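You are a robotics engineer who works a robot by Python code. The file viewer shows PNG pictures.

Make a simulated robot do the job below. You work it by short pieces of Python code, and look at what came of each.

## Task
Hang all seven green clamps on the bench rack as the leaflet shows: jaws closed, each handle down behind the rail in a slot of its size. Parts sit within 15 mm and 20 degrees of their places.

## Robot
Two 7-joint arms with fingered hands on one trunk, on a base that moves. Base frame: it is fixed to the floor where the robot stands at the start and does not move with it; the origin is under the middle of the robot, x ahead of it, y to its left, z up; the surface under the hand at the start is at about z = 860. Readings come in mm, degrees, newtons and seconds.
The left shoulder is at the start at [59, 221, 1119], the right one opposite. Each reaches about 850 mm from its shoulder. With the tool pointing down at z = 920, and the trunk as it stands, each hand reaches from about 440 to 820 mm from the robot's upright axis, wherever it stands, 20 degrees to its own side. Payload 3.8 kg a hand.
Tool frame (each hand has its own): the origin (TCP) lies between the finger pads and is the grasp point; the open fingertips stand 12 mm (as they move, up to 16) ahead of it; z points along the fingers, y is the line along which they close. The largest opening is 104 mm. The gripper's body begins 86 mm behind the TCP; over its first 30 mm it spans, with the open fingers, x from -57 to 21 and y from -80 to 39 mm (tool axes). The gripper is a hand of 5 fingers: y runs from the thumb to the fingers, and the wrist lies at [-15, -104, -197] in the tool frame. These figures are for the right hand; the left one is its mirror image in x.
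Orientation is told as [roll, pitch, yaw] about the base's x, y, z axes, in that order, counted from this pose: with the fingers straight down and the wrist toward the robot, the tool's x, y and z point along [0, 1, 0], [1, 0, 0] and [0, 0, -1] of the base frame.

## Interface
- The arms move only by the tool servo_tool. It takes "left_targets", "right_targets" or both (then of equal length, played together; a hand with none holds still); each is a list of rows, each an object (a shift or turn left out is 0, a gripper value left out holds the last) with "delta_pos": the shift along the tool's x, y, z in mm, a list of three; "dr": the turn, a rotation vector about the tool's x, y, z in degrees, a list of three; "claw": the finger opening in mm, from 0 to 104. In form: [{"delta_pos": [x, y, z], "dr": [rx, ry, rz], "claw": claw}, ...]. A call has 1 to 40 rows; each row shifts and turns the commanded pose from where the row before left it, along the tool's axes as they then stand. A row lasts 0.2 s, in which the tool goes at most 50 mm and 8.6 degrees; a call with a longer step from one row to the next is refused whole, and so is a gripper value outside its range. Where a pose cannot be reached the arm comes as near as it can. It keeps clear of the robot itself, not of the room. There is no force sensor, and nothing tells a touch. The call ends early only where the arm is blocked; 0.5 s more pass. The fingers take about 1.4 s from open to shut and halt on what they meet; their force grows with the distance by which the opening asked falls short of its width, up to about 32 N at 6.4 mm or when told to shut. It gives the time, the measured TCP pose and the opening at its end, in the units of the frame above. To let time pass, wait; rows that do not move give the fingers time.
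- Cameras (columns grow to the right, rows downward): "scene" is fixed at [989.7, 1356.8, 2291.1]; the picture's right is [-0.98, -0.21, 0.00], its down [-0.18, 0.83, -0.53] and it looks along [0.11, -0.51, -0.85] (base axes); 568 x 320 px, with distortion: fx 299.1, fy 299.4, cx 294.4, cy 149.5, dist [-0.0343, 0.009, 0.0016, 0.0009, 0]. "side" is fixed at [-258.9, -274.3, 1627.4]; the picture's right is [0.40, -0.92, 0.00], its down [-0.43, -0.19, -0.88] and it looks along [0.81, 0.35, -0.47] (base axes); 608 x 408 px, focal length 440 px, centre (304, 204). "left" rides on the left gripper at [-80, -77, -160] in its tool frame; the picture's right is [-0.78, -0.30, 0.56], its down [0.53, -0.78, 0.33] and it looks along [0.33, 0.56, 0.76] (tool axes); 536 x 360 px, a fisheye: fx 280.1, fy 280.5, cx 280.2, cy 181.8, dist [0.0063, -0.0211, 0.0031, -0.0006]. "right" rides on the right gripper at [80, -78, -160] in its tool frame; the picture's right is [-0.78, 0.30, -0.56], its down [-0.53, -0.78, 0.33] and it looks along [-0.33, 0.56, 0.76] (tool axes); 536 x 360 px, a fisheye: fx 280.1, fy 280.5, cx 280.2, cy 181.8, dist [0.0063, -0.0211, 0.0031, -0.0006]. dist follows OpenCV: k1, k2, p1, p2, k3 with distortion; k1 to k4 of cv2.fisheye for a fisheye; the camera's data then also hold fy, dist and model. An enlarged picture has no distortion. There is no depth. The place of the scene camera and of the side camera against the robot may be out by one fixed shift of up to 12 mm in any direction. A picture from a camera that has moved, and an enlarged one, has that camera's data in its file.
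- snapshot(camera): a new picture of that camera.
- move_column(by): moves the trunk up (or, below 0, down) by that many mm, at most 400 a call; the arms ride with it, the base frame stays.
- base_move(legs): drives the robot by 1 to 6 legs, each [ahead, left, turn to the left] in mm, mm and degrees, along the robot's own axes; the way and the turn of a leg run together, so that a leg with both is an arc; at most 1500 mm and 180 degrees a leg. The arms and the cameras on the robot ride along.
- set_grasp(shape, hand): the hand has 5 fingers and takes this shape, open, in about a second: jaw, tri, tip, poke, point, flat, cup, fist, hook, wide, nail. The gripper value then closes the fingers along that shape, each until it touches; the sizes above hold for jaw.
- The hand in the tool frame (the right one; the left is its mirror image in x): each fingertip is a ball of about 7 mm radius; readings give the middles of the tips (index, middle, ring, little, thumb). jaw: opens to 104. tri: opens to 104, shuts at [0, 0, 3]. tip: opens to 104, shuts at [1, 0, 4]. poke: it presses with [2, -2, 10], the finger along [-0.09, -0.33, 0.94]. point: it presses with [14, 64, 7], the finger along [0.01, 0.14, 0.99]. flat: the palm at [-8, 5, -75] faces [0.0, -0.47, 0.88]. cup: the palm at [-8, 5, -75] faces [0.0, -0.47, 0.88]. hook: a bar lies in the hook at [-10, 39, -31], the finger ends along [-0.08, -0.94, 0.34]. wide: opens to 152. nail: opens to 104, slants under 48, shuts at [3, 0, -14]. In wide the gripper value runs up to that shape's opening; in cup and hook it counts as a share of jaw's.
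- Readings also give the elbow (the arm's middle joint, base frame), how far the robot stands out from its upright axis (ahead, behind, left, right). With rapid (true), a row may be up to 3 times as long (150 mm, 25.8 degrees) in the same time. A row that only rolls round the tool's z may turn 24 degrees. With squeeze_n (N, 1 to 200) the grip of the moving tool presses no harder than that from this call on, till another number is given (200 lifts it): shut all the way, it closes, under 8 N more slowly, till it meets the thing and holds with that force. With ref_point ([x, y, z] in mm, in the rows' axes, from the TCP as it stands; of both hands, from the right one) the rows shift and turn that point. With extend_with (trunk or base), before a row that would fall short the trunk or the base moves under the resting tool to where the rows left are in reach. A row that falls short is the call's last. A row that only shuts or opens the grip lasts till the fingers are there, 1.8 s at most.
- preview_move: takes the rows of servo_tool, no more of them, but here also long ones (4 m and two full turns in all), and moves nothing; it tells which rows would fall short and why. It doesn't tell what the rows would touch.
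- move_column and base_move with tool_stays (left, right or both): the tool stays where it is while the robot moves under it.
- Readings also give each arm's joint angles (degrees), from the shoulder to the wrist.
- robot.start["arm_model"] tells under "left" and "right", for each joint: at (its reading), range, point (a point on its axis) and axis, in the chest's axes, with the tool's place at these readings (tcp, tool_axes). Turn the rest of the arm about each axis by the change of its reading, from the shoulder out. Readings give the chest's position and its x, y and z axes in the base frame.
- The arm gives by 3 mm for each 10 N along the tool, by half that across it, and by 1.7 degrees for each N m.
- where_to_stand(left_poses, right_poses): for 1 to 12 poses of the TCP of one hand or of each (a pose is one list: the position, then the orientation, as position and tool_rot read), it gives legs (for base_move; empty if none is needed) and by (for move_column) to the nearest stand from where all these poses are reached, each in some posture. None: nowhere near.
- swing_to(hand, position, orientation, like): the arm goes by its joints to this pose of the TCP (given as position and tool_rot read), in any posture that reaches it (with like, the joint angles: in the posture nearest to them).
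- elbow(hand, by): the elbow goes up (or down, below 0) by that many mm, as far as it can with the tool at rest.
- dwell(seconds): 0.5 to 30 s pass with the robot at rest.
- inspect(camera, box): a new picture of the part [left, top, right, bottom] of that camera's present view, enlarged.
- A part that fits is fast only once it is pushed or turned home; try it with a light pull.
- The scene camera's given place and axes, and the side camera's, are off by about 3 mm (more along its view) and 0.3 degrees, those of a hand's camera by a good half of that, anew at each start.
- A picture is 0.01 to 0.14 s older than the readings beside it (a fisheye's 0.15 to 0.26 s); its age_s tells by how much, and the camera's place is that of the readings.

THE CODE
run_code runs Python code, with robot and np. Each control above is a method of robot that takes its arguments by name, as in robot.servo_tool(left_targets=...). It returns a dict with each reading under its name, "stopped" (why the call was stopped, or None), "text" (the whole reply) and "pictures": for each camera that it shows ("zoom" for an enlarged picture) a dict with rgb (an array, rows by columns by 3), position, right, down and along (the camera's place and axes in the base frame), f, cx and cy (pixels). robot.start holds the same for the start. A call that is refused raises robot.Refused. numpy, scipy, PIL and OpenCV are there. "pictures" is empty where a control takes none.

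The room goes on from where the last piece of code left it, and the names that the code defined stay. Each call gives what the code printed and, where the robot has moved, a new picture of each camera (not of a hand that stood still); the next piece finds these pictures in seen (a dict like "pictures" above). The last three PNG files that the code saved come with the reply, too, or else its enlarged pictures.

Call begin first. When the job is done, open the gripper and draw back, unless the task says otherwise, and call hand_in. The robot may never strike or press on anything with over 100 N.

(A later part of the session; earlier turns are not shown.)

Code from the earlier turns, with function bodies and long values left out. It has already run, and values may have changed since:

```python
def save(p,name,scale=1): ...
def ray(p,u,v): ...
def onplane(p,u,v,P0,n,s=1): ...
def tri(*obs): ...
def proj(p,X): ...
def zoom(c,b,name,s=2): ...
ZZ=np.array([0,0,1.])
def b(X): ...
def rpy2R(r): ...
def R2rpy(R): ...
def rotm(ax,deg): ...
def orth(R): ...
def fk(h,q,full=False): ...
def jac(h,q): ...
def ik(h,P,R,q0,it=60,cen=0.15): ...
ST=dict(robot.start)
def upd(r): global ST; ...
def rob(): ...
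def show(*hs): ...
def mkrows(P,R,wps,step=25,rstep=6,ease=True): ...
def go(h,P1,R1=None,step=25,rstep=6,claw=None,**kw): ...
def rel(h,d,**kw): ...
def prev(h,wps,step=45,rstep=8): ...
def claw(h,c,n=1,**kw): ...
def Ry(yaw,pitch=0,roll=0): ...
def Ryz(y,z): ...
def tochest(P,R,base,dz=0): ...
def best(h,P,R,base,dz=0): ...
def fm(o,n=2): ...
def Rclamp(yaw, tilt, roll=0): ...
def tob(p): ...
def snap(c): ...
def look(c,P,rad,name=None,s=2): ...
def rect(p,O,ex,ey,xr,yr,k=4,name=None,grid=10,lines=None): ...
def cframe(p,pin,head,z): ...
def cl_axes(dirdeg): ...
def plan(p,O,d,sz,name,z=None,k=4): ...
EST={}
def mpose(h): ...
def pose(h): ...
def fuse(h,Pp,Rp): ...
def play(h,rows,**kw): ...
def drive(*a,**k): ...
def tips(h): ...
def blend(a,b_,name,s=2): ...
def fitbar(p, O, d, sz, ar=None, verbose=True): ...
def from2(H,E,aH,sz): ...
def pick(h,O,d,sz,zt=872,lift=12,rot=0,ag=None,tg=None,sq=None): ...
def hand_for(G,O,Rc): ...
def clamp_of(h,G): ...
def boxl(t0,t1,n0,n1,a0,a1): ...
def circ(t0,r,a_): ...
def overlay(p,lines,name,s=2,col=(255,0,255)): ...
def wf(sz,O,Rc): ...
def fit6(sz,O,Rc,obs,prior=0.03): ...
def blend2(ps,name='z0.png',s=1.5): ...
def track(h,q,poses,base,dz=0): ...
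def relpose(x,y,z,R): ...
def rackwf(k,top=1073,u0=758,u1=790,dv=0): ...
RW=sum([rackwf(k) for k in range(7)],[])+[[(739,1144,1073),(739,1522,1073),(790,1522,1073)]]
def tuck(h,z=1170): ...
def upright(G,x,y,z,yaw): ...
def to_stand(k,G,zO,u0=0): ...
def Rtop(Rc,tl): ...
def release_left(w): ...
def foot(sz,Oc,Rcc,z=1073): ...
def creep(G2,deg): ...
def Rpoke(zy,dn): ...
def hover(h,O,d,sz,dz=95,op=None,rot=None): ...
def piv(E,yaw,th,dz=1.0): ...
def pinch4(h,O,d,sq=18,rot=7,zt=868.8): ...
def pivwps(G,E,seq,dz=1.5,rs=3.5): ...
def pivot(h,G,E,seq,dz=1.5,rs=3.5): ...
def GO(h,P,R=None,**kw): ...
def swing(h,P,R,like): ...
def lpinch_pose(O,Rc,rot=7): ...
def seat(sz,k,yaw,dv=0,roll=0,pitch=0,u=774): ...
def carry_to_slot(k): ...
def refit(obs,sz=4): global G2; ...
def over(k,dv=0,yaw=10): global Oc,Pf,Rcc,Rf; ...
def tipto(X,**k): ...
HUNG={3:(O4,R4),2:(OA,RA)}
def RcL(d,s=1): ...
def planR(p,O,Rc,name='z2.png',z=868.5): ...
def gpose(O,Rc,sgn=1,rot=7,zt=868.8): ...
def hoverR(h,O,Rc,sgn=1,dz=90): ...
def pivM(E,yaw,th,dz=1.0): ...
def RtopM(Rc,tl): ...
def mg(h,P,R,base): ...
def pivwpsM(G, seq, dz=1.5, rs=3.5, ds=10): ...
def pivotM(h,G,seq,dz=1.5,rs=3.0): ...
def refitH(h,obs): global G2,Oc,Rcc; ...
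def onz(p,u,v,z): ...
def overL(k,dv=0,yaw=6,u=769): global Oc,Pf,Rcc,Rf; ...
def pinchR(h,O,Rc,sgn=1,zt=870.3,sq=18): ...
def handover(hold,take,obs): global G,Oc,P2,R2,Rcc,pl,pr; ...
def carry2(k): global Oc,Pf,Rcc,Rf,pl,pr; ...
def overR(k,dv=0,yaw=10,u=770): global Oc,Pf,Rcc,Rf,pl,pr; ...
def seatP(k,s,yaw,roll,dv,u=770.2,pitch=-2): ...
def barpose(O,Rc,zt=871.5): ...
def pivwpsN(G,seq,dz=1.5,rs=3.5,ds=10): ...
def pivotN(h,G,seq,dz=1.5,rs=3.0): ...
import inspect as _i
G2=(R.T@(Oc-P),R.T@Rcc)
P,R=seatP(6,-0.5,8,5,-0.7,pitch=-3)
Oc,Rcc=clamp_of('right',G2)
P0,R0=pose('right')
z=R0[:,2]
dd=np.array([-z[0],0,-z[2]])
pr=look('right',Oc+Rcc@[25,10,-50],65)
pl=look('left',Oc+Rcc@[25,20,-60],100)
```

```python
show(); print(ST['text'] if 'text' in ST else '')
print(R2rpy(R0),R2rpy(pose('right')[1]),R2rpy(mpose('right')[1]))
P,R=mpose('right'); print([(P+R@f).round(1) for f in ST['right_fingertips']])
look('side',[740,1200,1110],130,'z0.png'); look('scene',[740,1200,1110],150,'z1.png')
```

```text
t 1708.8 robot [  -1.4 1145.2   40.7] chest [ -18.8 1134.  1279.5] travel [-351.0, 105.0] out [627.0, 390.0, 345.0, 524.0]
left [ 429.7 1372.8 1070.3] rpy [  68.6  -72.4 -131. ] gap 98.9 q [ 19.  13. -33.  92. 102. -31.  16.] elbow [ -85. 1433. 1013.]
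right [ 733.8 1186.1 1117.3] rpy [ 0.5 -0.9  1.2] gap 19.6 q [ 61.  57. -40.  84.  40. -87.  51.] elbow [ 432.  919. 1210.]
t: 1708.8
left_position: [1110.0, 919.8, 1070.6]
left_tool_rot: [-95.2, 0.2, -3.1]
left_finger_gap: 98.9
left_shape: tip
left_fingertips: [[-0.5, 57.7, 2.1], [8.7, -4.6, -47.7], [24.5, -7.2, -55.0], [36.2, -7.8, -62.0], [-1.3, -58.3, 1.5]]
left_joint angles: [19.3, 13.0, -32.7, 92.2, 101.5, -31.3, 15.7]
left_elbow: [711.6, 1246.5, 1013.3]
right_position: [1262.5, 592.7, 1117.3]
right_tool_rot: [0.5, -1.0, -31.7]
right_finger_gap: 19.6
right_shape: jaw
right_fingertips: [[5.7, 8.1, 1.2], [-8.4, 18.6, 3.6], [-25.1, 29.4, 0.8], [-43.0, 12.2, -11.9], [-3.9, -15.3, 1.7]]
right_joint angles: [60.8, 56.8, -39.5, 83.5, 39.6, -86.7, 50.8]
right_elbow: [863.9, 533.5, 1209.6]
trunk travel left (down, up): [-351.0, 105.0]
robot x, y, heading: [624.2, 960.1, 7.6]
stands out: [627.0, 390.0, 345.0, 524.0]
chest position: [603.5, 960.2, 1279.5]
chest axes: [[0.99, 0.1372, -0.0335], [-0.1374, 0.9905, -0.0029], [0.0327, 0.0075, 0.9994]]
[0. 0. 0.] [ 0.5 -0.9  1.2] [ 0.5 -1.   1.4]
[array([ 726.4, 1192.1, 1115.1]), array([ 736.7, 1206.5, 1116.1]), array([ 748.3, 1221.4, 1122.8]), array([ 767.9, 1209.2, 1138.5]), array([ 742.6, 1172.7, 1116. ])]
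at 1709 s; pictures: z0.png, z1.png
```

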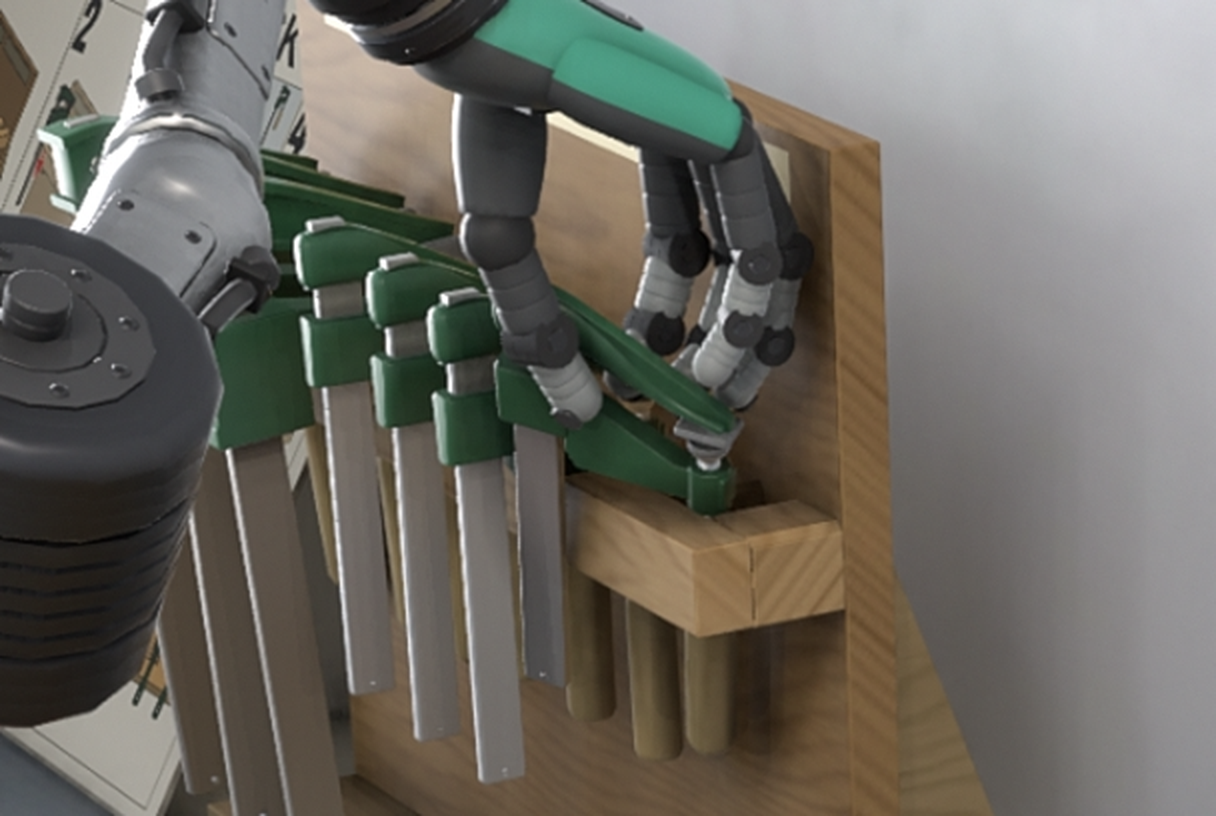

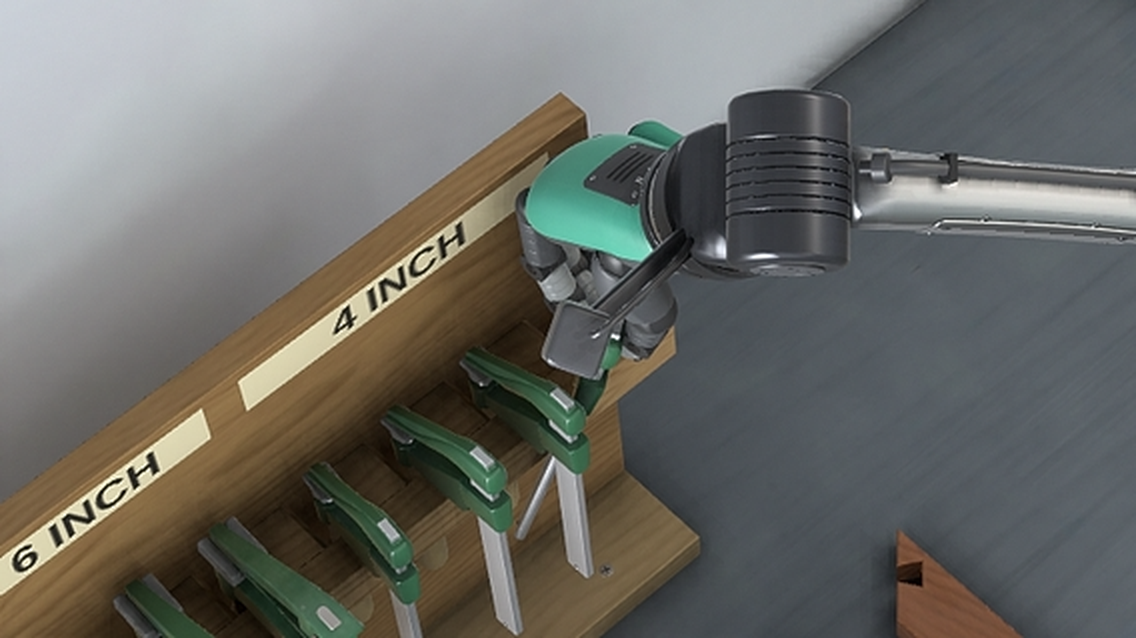

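```python
Rstart=R0.copy(); Pstart=P0.copy()
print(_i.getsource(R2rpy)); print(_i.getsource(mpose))
import types
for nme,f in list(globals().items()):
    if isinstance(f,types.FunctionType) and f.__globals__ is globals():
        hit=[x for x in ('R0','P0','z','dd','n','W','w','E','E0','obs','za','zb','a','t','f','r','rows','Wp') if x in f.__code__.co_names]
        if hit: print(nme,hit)
R0=np.array([[0.,1,0],[1,0,0],[0,0,-1]]); EST.clear()
show(); print(R2rpy(Rstart))
P,R=mpose('right'); print([(P+R@f).round(1) for f in ST['right_fingertips']])
pl=look('left',[735,1195,1075],105,'z0.png'); pr=look('right',[745,1200,1100],70,'z1.png'); ps=look('side',[750,1195,1090],110,'z2.png')
```

```text
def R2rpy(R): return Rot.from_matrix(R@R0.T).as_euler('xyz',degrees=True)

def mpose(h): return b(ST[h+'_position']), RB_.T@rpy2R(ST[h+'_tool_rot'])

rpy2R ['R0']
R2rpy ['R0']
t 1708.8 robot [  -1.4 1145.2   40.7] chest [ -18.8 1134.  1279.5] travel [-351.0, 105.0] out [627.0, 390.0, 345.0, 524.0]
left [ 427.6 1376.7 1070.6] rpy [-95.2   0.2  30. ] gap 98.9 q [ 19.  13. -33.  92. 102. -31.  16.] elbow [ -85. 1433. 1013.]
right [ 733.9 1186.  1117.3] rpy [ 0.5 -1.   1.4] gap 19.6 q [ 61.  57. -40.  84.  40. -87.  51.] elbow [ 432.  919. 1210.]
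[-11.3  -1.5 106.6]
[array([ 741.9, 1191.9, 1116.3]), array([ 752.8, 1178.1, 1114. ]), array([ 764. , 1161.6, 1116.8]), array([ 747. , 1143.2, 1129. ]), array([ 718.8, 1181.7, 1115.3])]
at 1709 s; pictures: z0.png, z1.png, z2.png
```

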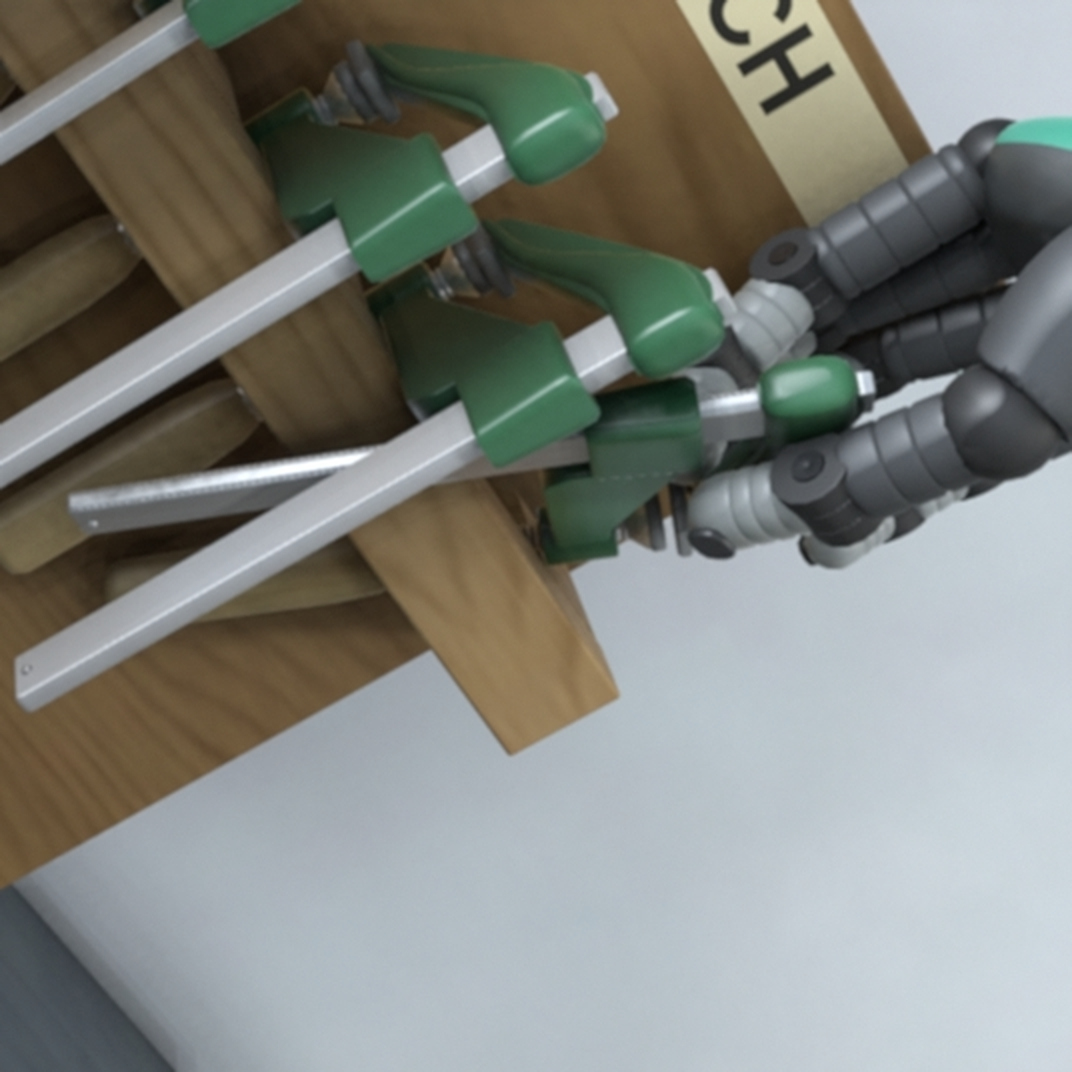

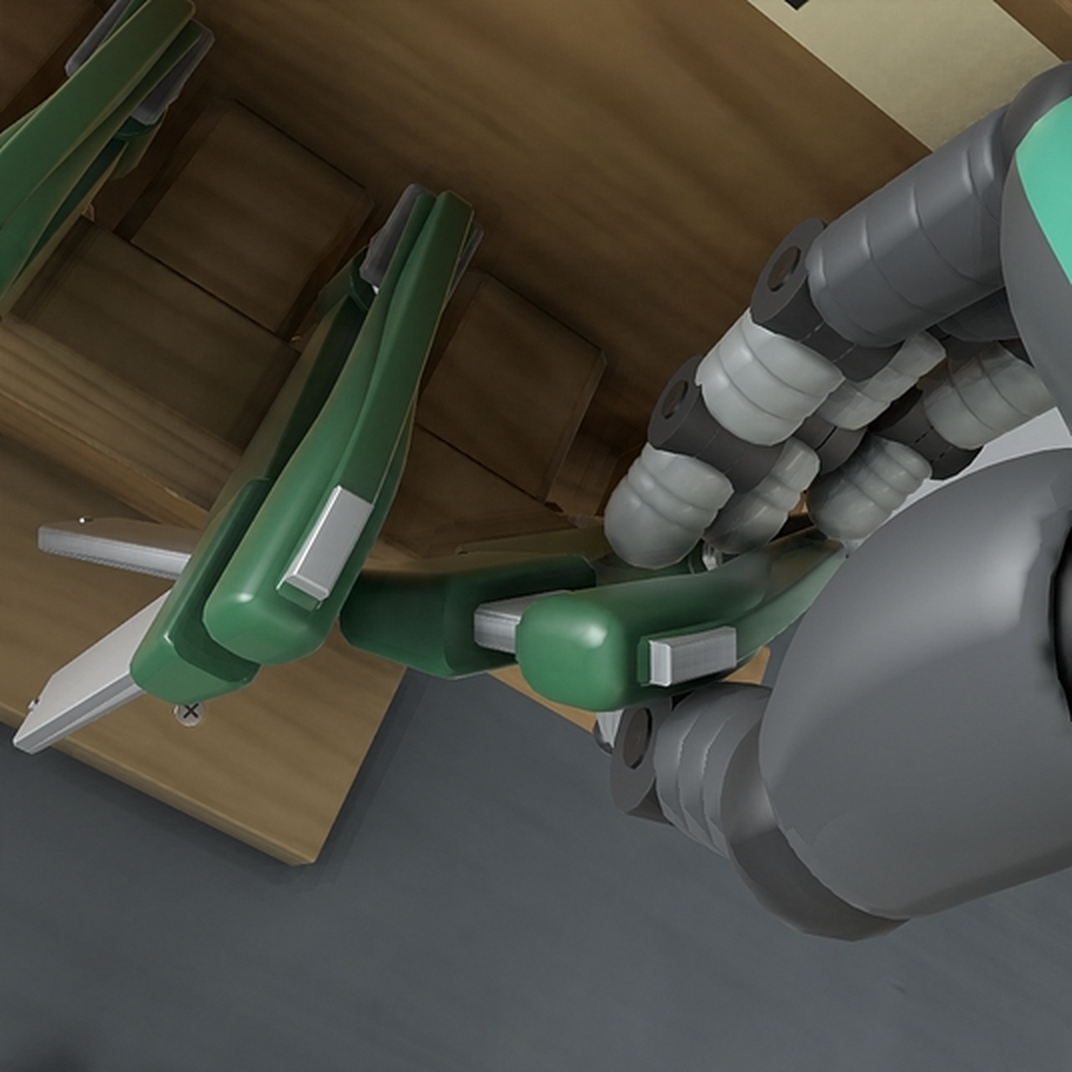

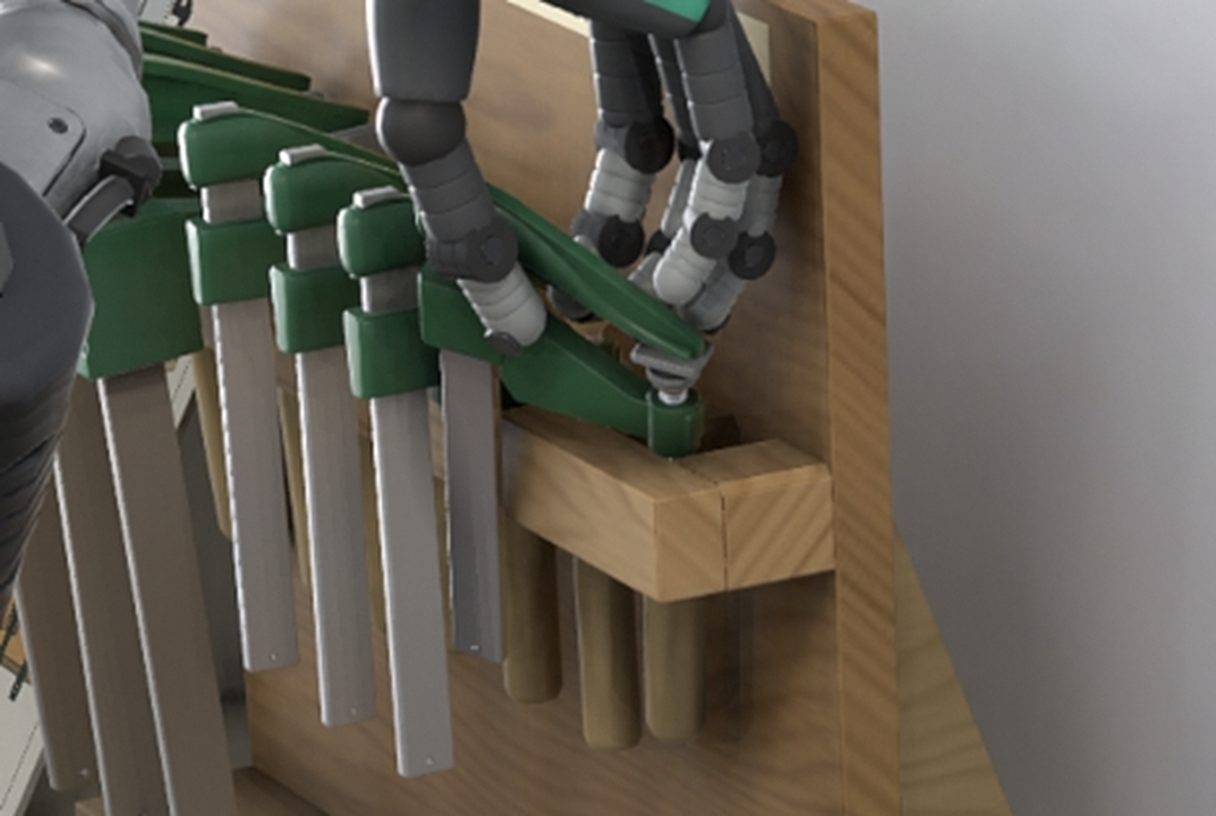

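```python
Rg=rotm([1,0,0],18)@rotm(ZZ,-45); Og=np.array([720,1190,1145.])
Oc,Rcc=fit6(4,Og,Rg,[(pl,'pin-',94,523),(pl,'top',870,385),(pr,'top',700,653),(pr,'pin+',84,520),(ps,'pin-',474,648),(ps,'hend',673,730),(ps,'pad',672,358),(pl,'hend',108,583),(pl,'pad',655,520)],prior=0.005)
print('nut',Oc+Rcc@[57.5,0,-62],'hend',Oc+Rcc@[57.5,0,-164],'bar at rail',Oc+Rcc@[0,0,-80],'bar end',Oc+Rcc@[0,0,-158],'block',Oc+Rcc@[-11.5,0,-40])
P,R=mpose('right'); print([(Rcc.T@(P+R@f-Oc)).round(1) for f in ST['right_fingertips']])
overlay(pl,wf(4,Oc,Rcc)+wf(4,*HUNG[5]),'z0.png'); overlay(pr,wf(4,Oc,Rcc)+RW,'z1.png'); overlay(ps,wf(4,Oc,Rcc)+RW,'z2.png')
```

```text
O [ 711.4 1196.9 1152. ] rpy [ 19.9   9.8 -49.3] res [2.3 1.1 1.5 1.6 4.6 2.7 4.  1.5 6. ]
nut [ 757.9 1175.3 1084.8] hend [ 773.6 1210.3  990.3] bar at rail [ 723.8 1224.4 1077.9] bar end [ 735.8 1251.2 1005.7] block [ 710.2 1219.2 1116.9]
[array([ 29.4,   8. , -36.1]), array([ 47.1,   7.5, -35.2]), array([ 66.1,   7.5, -28.6]), array([ 66.9, -11.6,  -8.3]), array([ 22.3, -15.5, -29.9])]
at 1709 s; pictures: z0.png, z1.png, z2.png
```

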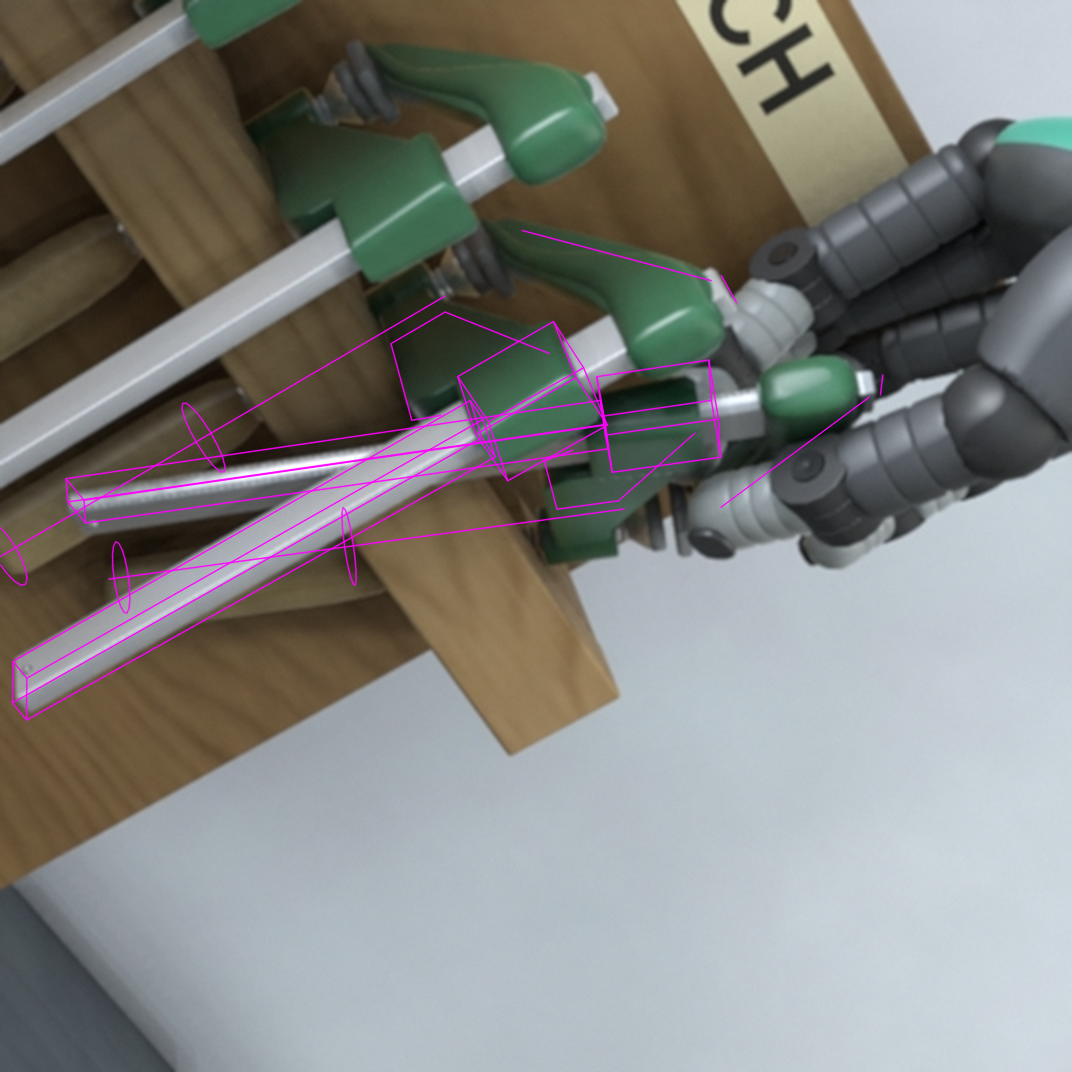

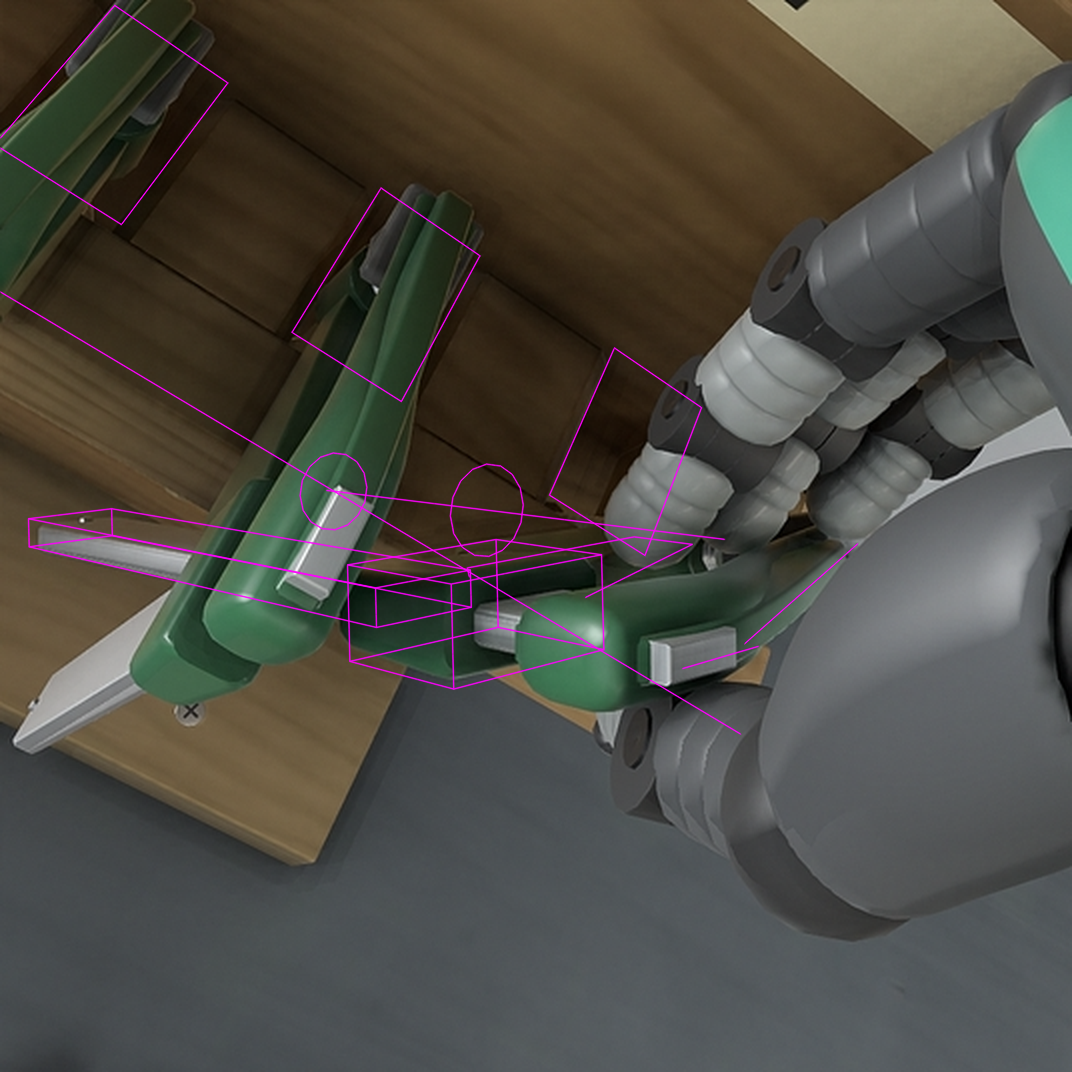

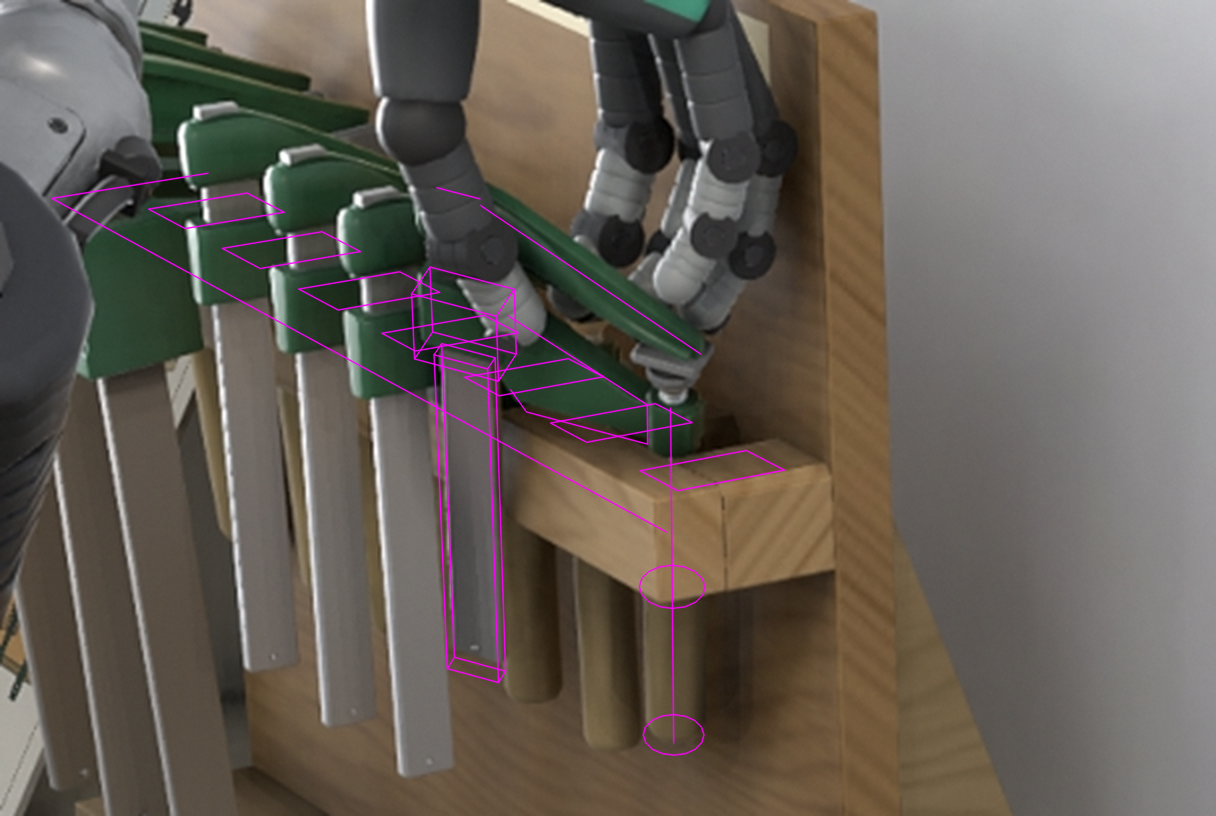

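```python
def Rback(psi,tau): return rotm([0,1,0],-tau)@rotm(ZZ,psi)@R0
ENV=[[-58,-20,-88],[-58,20,-70],[-52,34,-40],[-50,16,-12],[6,45,-38],[-11,58,-34],[-28,52,-36],[-11,38,-8]]
print(R2rpy(Rback(90,12)))
for psi,tau,Pq in [(1.4,0,[734,1186,1117]),(12,6,[734,1186,1117]),(25,11,[734,1186,1117]),(45,14,[734,1186,1116]),(65,14,[734,1185,1115]),(80,13,[735,1183,1114]),(92,12,[735,1181,1114])]:
    Rq=Rback(psi,tau); print(psi,[tuple(int(c) for c in (np.array(Pq)+Rq@x).round()) for x in ENV])
GO('right',[734,1186,1117],Rback(12,6),step=2,rstep=1.5); GO('right',[734,1186,1117],Rback(25,11),step=2,rstep=1.5)
upd(robot.dwell(seconds=0.5)); show(); print(ST['right_fingertips'],mpose('right')[0]-pose('right')[0])
pl=look('left',[735,1195,1075],105,'z0.png'); pr=look('right',[745,1200,1100],70,'z1.png'); ps=look('side',[750,1195,1110],110,'z2.png')
```

```text
[-12.   0.  90.]
1.4 [(715, 1128, 1205), (755, 1129, 1187), (769, 1135, 1157), (751, 1136, 1129), (779, 1193, 1155), (792, 1176, 1151), (787, 1159, 1153), (772, 1176, 1125)]
12 [(717, 1125, 1204), (758, 1133, 1190), (774, 1142, 1161), (759, 1140, 1132), (773, 1201, 1159), (789, 1187, 1157), (787, 1169, 1159), (772, 1183, 1129)]
25 [(723, 1125, 1205), (762, 1142, 1194), (778, 1153, 1166), (767, 1147, 1136), (764, 1210, 1162), (784, 1201, 1161), (785, 1183, 1164), (771, 1192, 1132)]
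45 [(739, 1131, 1208), (771, 1159, 1197), (783, 1173, 1170), (776, 1162, 1139), (752, 1222, 1160), (773, 1219, 1161), (780, 1203, 1165), (766, 1205, 1132)]
65 [(756, 1142, 1211), (776, 1179, 1198), (784, 1194, 1169), (782, 1178, 1139), (738, 1228, 1155), (759, 1233, 1156), (771, 1220, 1161), (757, 1215, 1129)]
80 [(767, 1153, 1212), (778, 1193, 1196), (782, 1207, 1166), (783, 1190, 1137), (728, 1228, 1151), (748, 1238, 1152), (763, 1229, 1157), (750, 1219, 1126)]
92 [(774, 1163, 1212), (776, 1203, 1194), (776, 1217, 1164), (781, 1199, 1136), (720, 1226, 1150), (737, 1239, 1149), (753, 1234, 1155), (743, 1219, 1124)]
  off by [  2.5 -11.3  -5.4]
Traceback (most recent call last):
  File "code251", line 6, in <module>
    GO('right',[734,1186,1117],Rback(12,6),step=2,rstep=1.5); GO('right',[734,1186,1117],Rback(25,11),step=2,rstep=1.5)
                                                              ~~^^^^^^^^^^^^^^^^^^^^^^^^^^^^^^^^^^^^^^^^^^^^^^^^^^^^^^^
  File "code128", line 2, in GO
    if not go(h,P,R,**kw): raise RuntimeError('fell short')
                           ^^^^^^^^^^^^^^^^^^^^^^^^^^^^^^^^
RuntimeError: fell short
at 1714 s; pictures: scene, right, left, side
```

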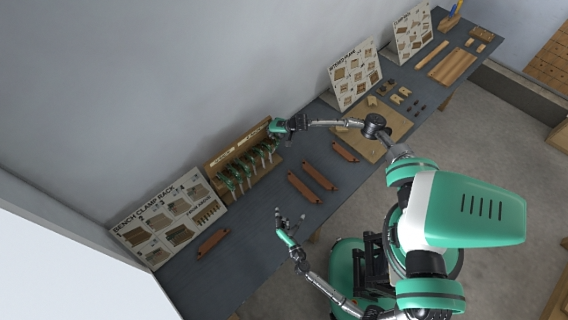

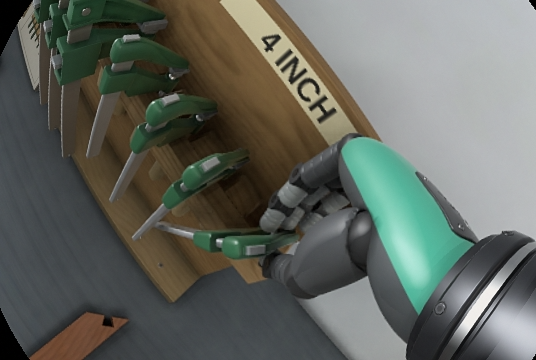

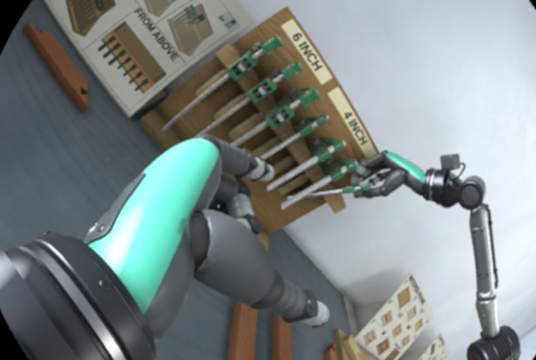

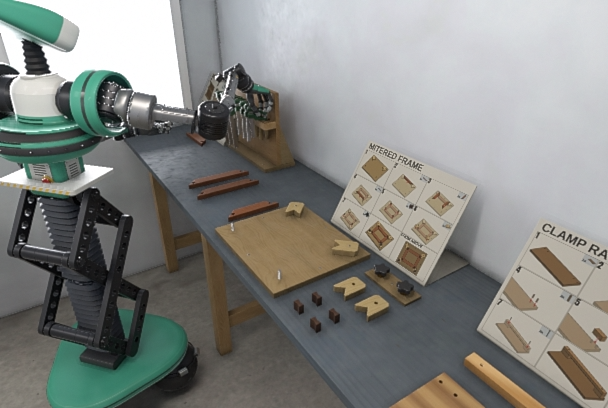

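```python
upd(robot.dwell(seconds=0.5)); show(); print(ST['right_fingertips'],mpose('right')[0]-pose('right')[0], R2rpy(Rback(25,11)))
P,R=mpose('right'); print([(P+R@f).round(1) for f in ST['right_fingertips']])
pl=look('left',[735,1195,1075],105,'z0.png'); pr=look('right',[745,1200,1085],85,'z1.png'); ps=look('side',[750,1195,1110],110,'z2.png')
```

```text
t 1714.6 robot [  -1.4 1145.2   40.7] chest [ -18.  1129.8 1281.2] travel [-351.0, 105.0] out [628.0, 390.0, 342.0, 553.0]
left [ 427.3 1373.4 1070.9] rpy [-94.8  -0.1  30. ] gap 98.9 q [ 19.  13. -32.  92. 102. -32.  15.] elbow [ -85. 1433. 1014.]
right [ 736.5 1174.7 1111.6] rpy [-4.9 -9.2 24.6] gap 18.1 q [ 52.  67. -38.  92.  47. -68.  34.] elbow [ 416.  867. 1215.]
[[6.2, 7.8, 2.8], [-9.7, 17.7, 3.6], [-26.0, 19.1, 2.0], [-43.0, 12.2, -11.9], [-2.9, -14.9, 1.6]] [ 0.1 -0.1  0.3] [ -4.7 -10.   25.4]
[array([ 741.6, 1183.4, 1109.9]), array([ 757. , 1172.9, 1112. ]), array([ 764.5, 1158.6, 1115.2]), array([ 762.6, 1140.5, 1129.2]), array([ 724.7, 1165.8, 1108.2])]
at 1715 s; pictures: scene, side, z0.png, z1.png, z2.png
```

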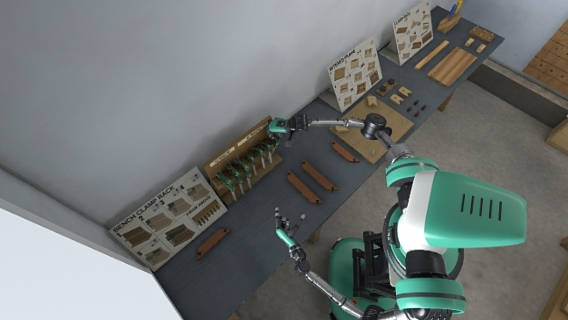

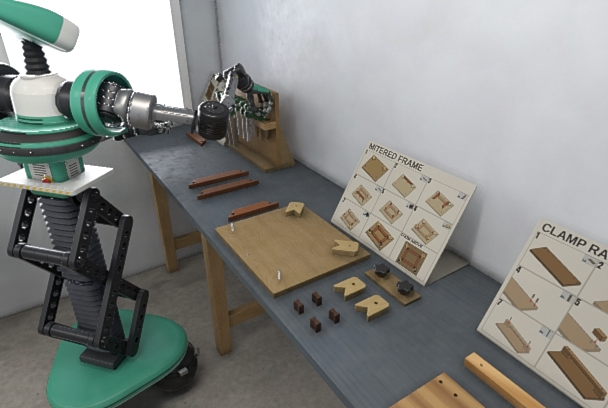

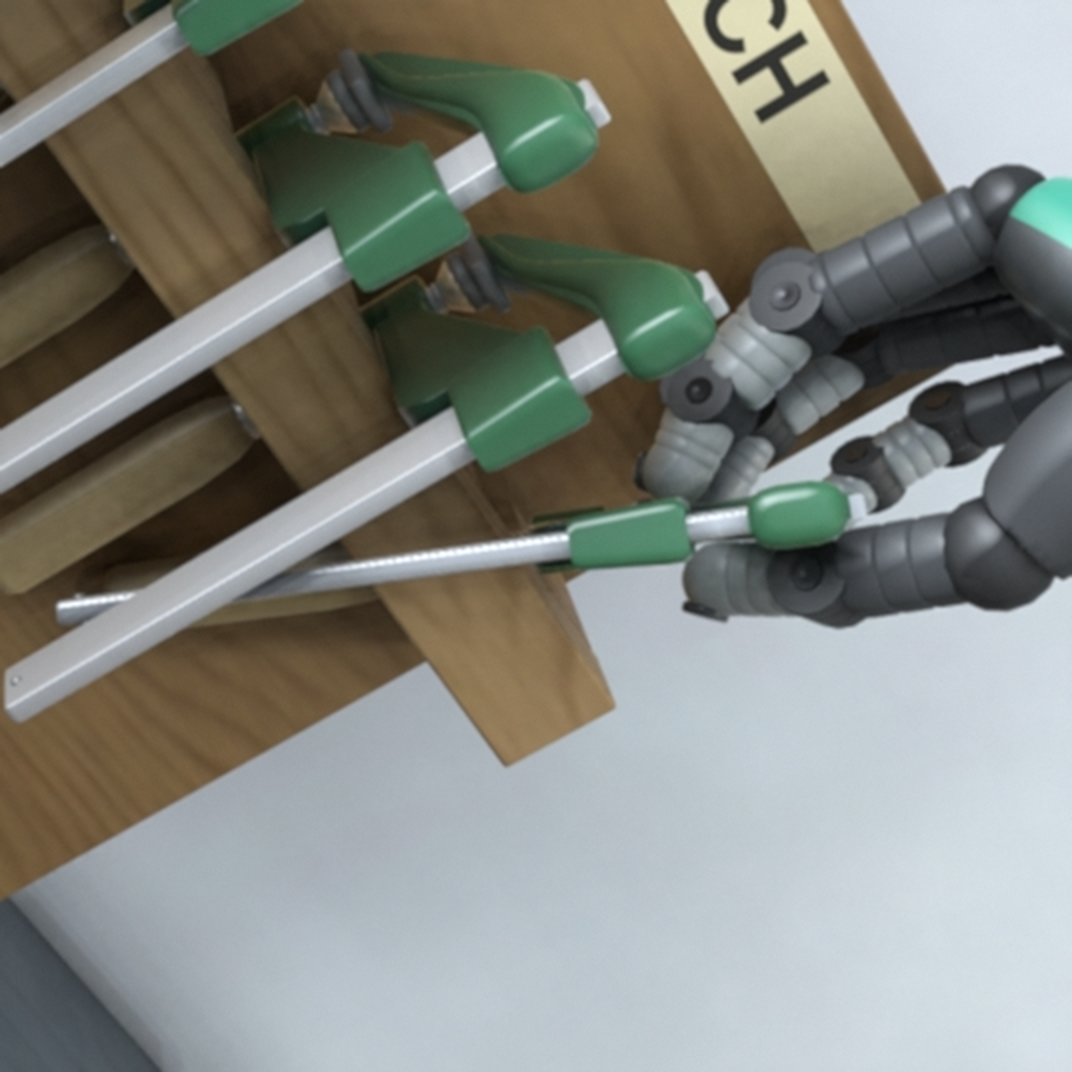

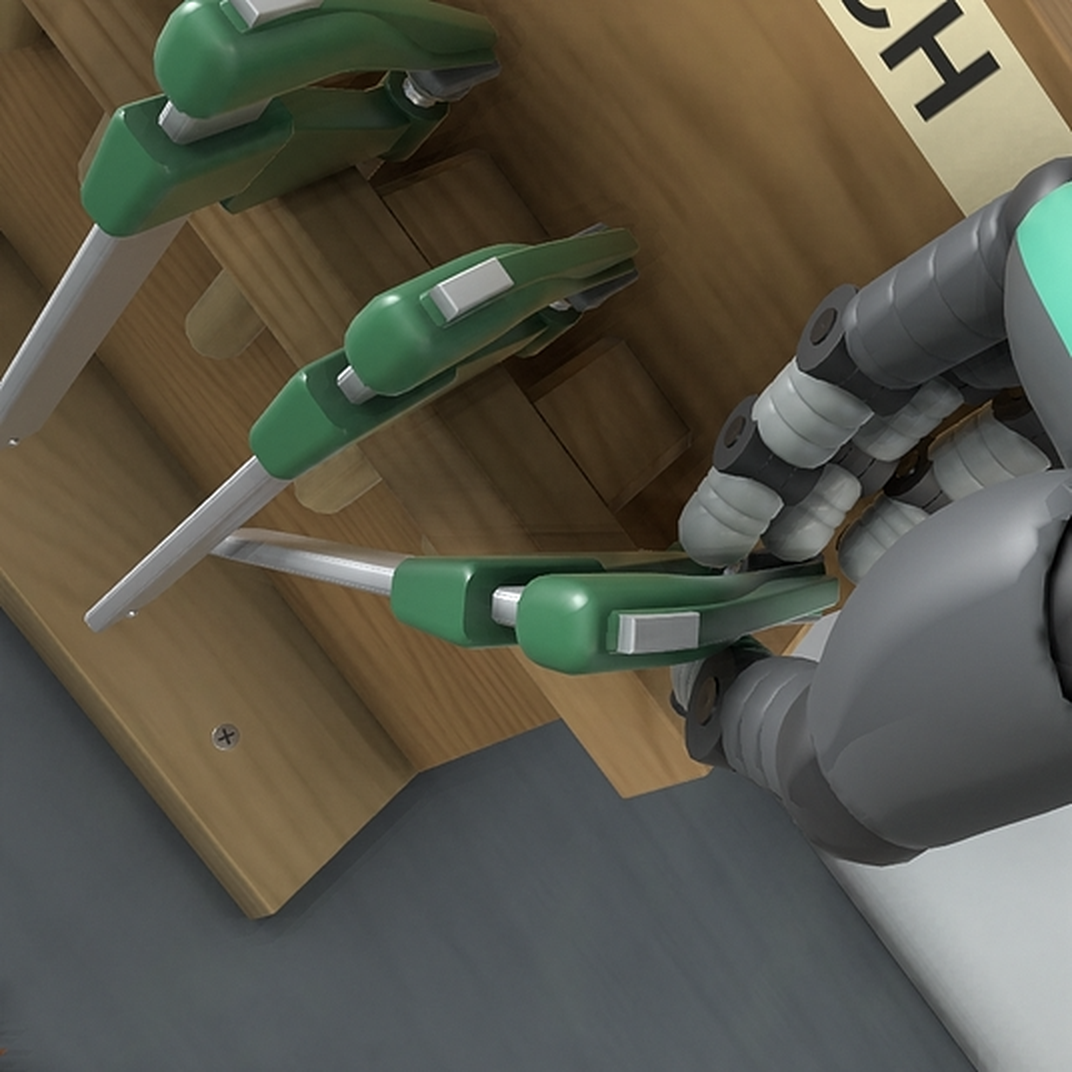

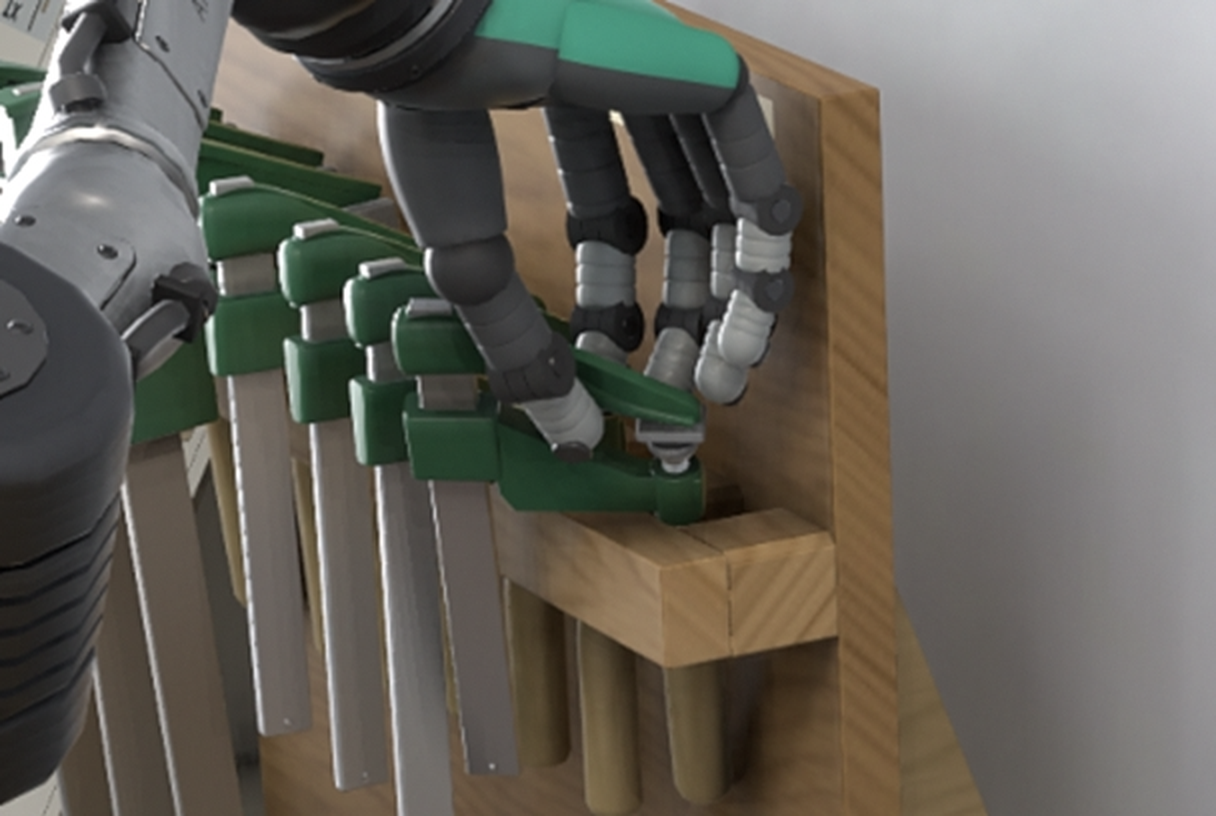

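```python
GO('right',[735,1180,1113],Rback(42,13),step=1.5,rstep=1.5); print(ST['right_fingertips'],mpose('right')[0])
GO('right',[734,1183,1114],Rback(60,14),step=1.5,rstep=1.5)
upd(robot.dwell(seconds=0.5)); show(); print(ST['right_fingertips'],mpose('right')[0])
pl=look('left',[735,1195,1075],105,'z0.png'); pr=look('right',[745,1200,1085],85,'z1.png'); ps=look('side',[750,1195,1110],110,'z2.png')
```

```text
[[5.0, 6.7, 0.2], [-9.6, 18.1, 5.1], [-25.3, 18.6, 1.4], [-43.0, 12.2, -11.9], [-4.3, -12.9, 1.2]] [ 735.6 1179.9 1111.2]
t 1722.1 robot [  -1.4 1145.2   40.7] chest [ -18.2 1129.5 1281.2] travel [-351.0, 105.0] out [634.0, 390.0, 341.0, 549.0]
left [ 427.3 1373.3 1070.6] rpy [-94.8  -0.1  30. ] gap 98.9 q [ 19.  13. -32.  92. 102. -32.  15.] elbow [ -81. 1433. 1017.]
right [ 733.8 1182.6 1114.8] rpy [-12.2  -7.   60.7] gap 16.3 q [ 53.  68. -36.  84.  73. -59. -15.] elbow [ 418.  864. 1221.]
[[5.0, 6.7, 0.2], [-9.6, 18.1, 5.1], [-26.1, 19.1, 2.2], [-43.0, 12.2, -11.9], [-3.3, -14.3, 1.9]] [ 733.5 1182.  1116.6]
at 1722 s; pictures: scene, right, side, z0.png, z1.png, z2.png
```

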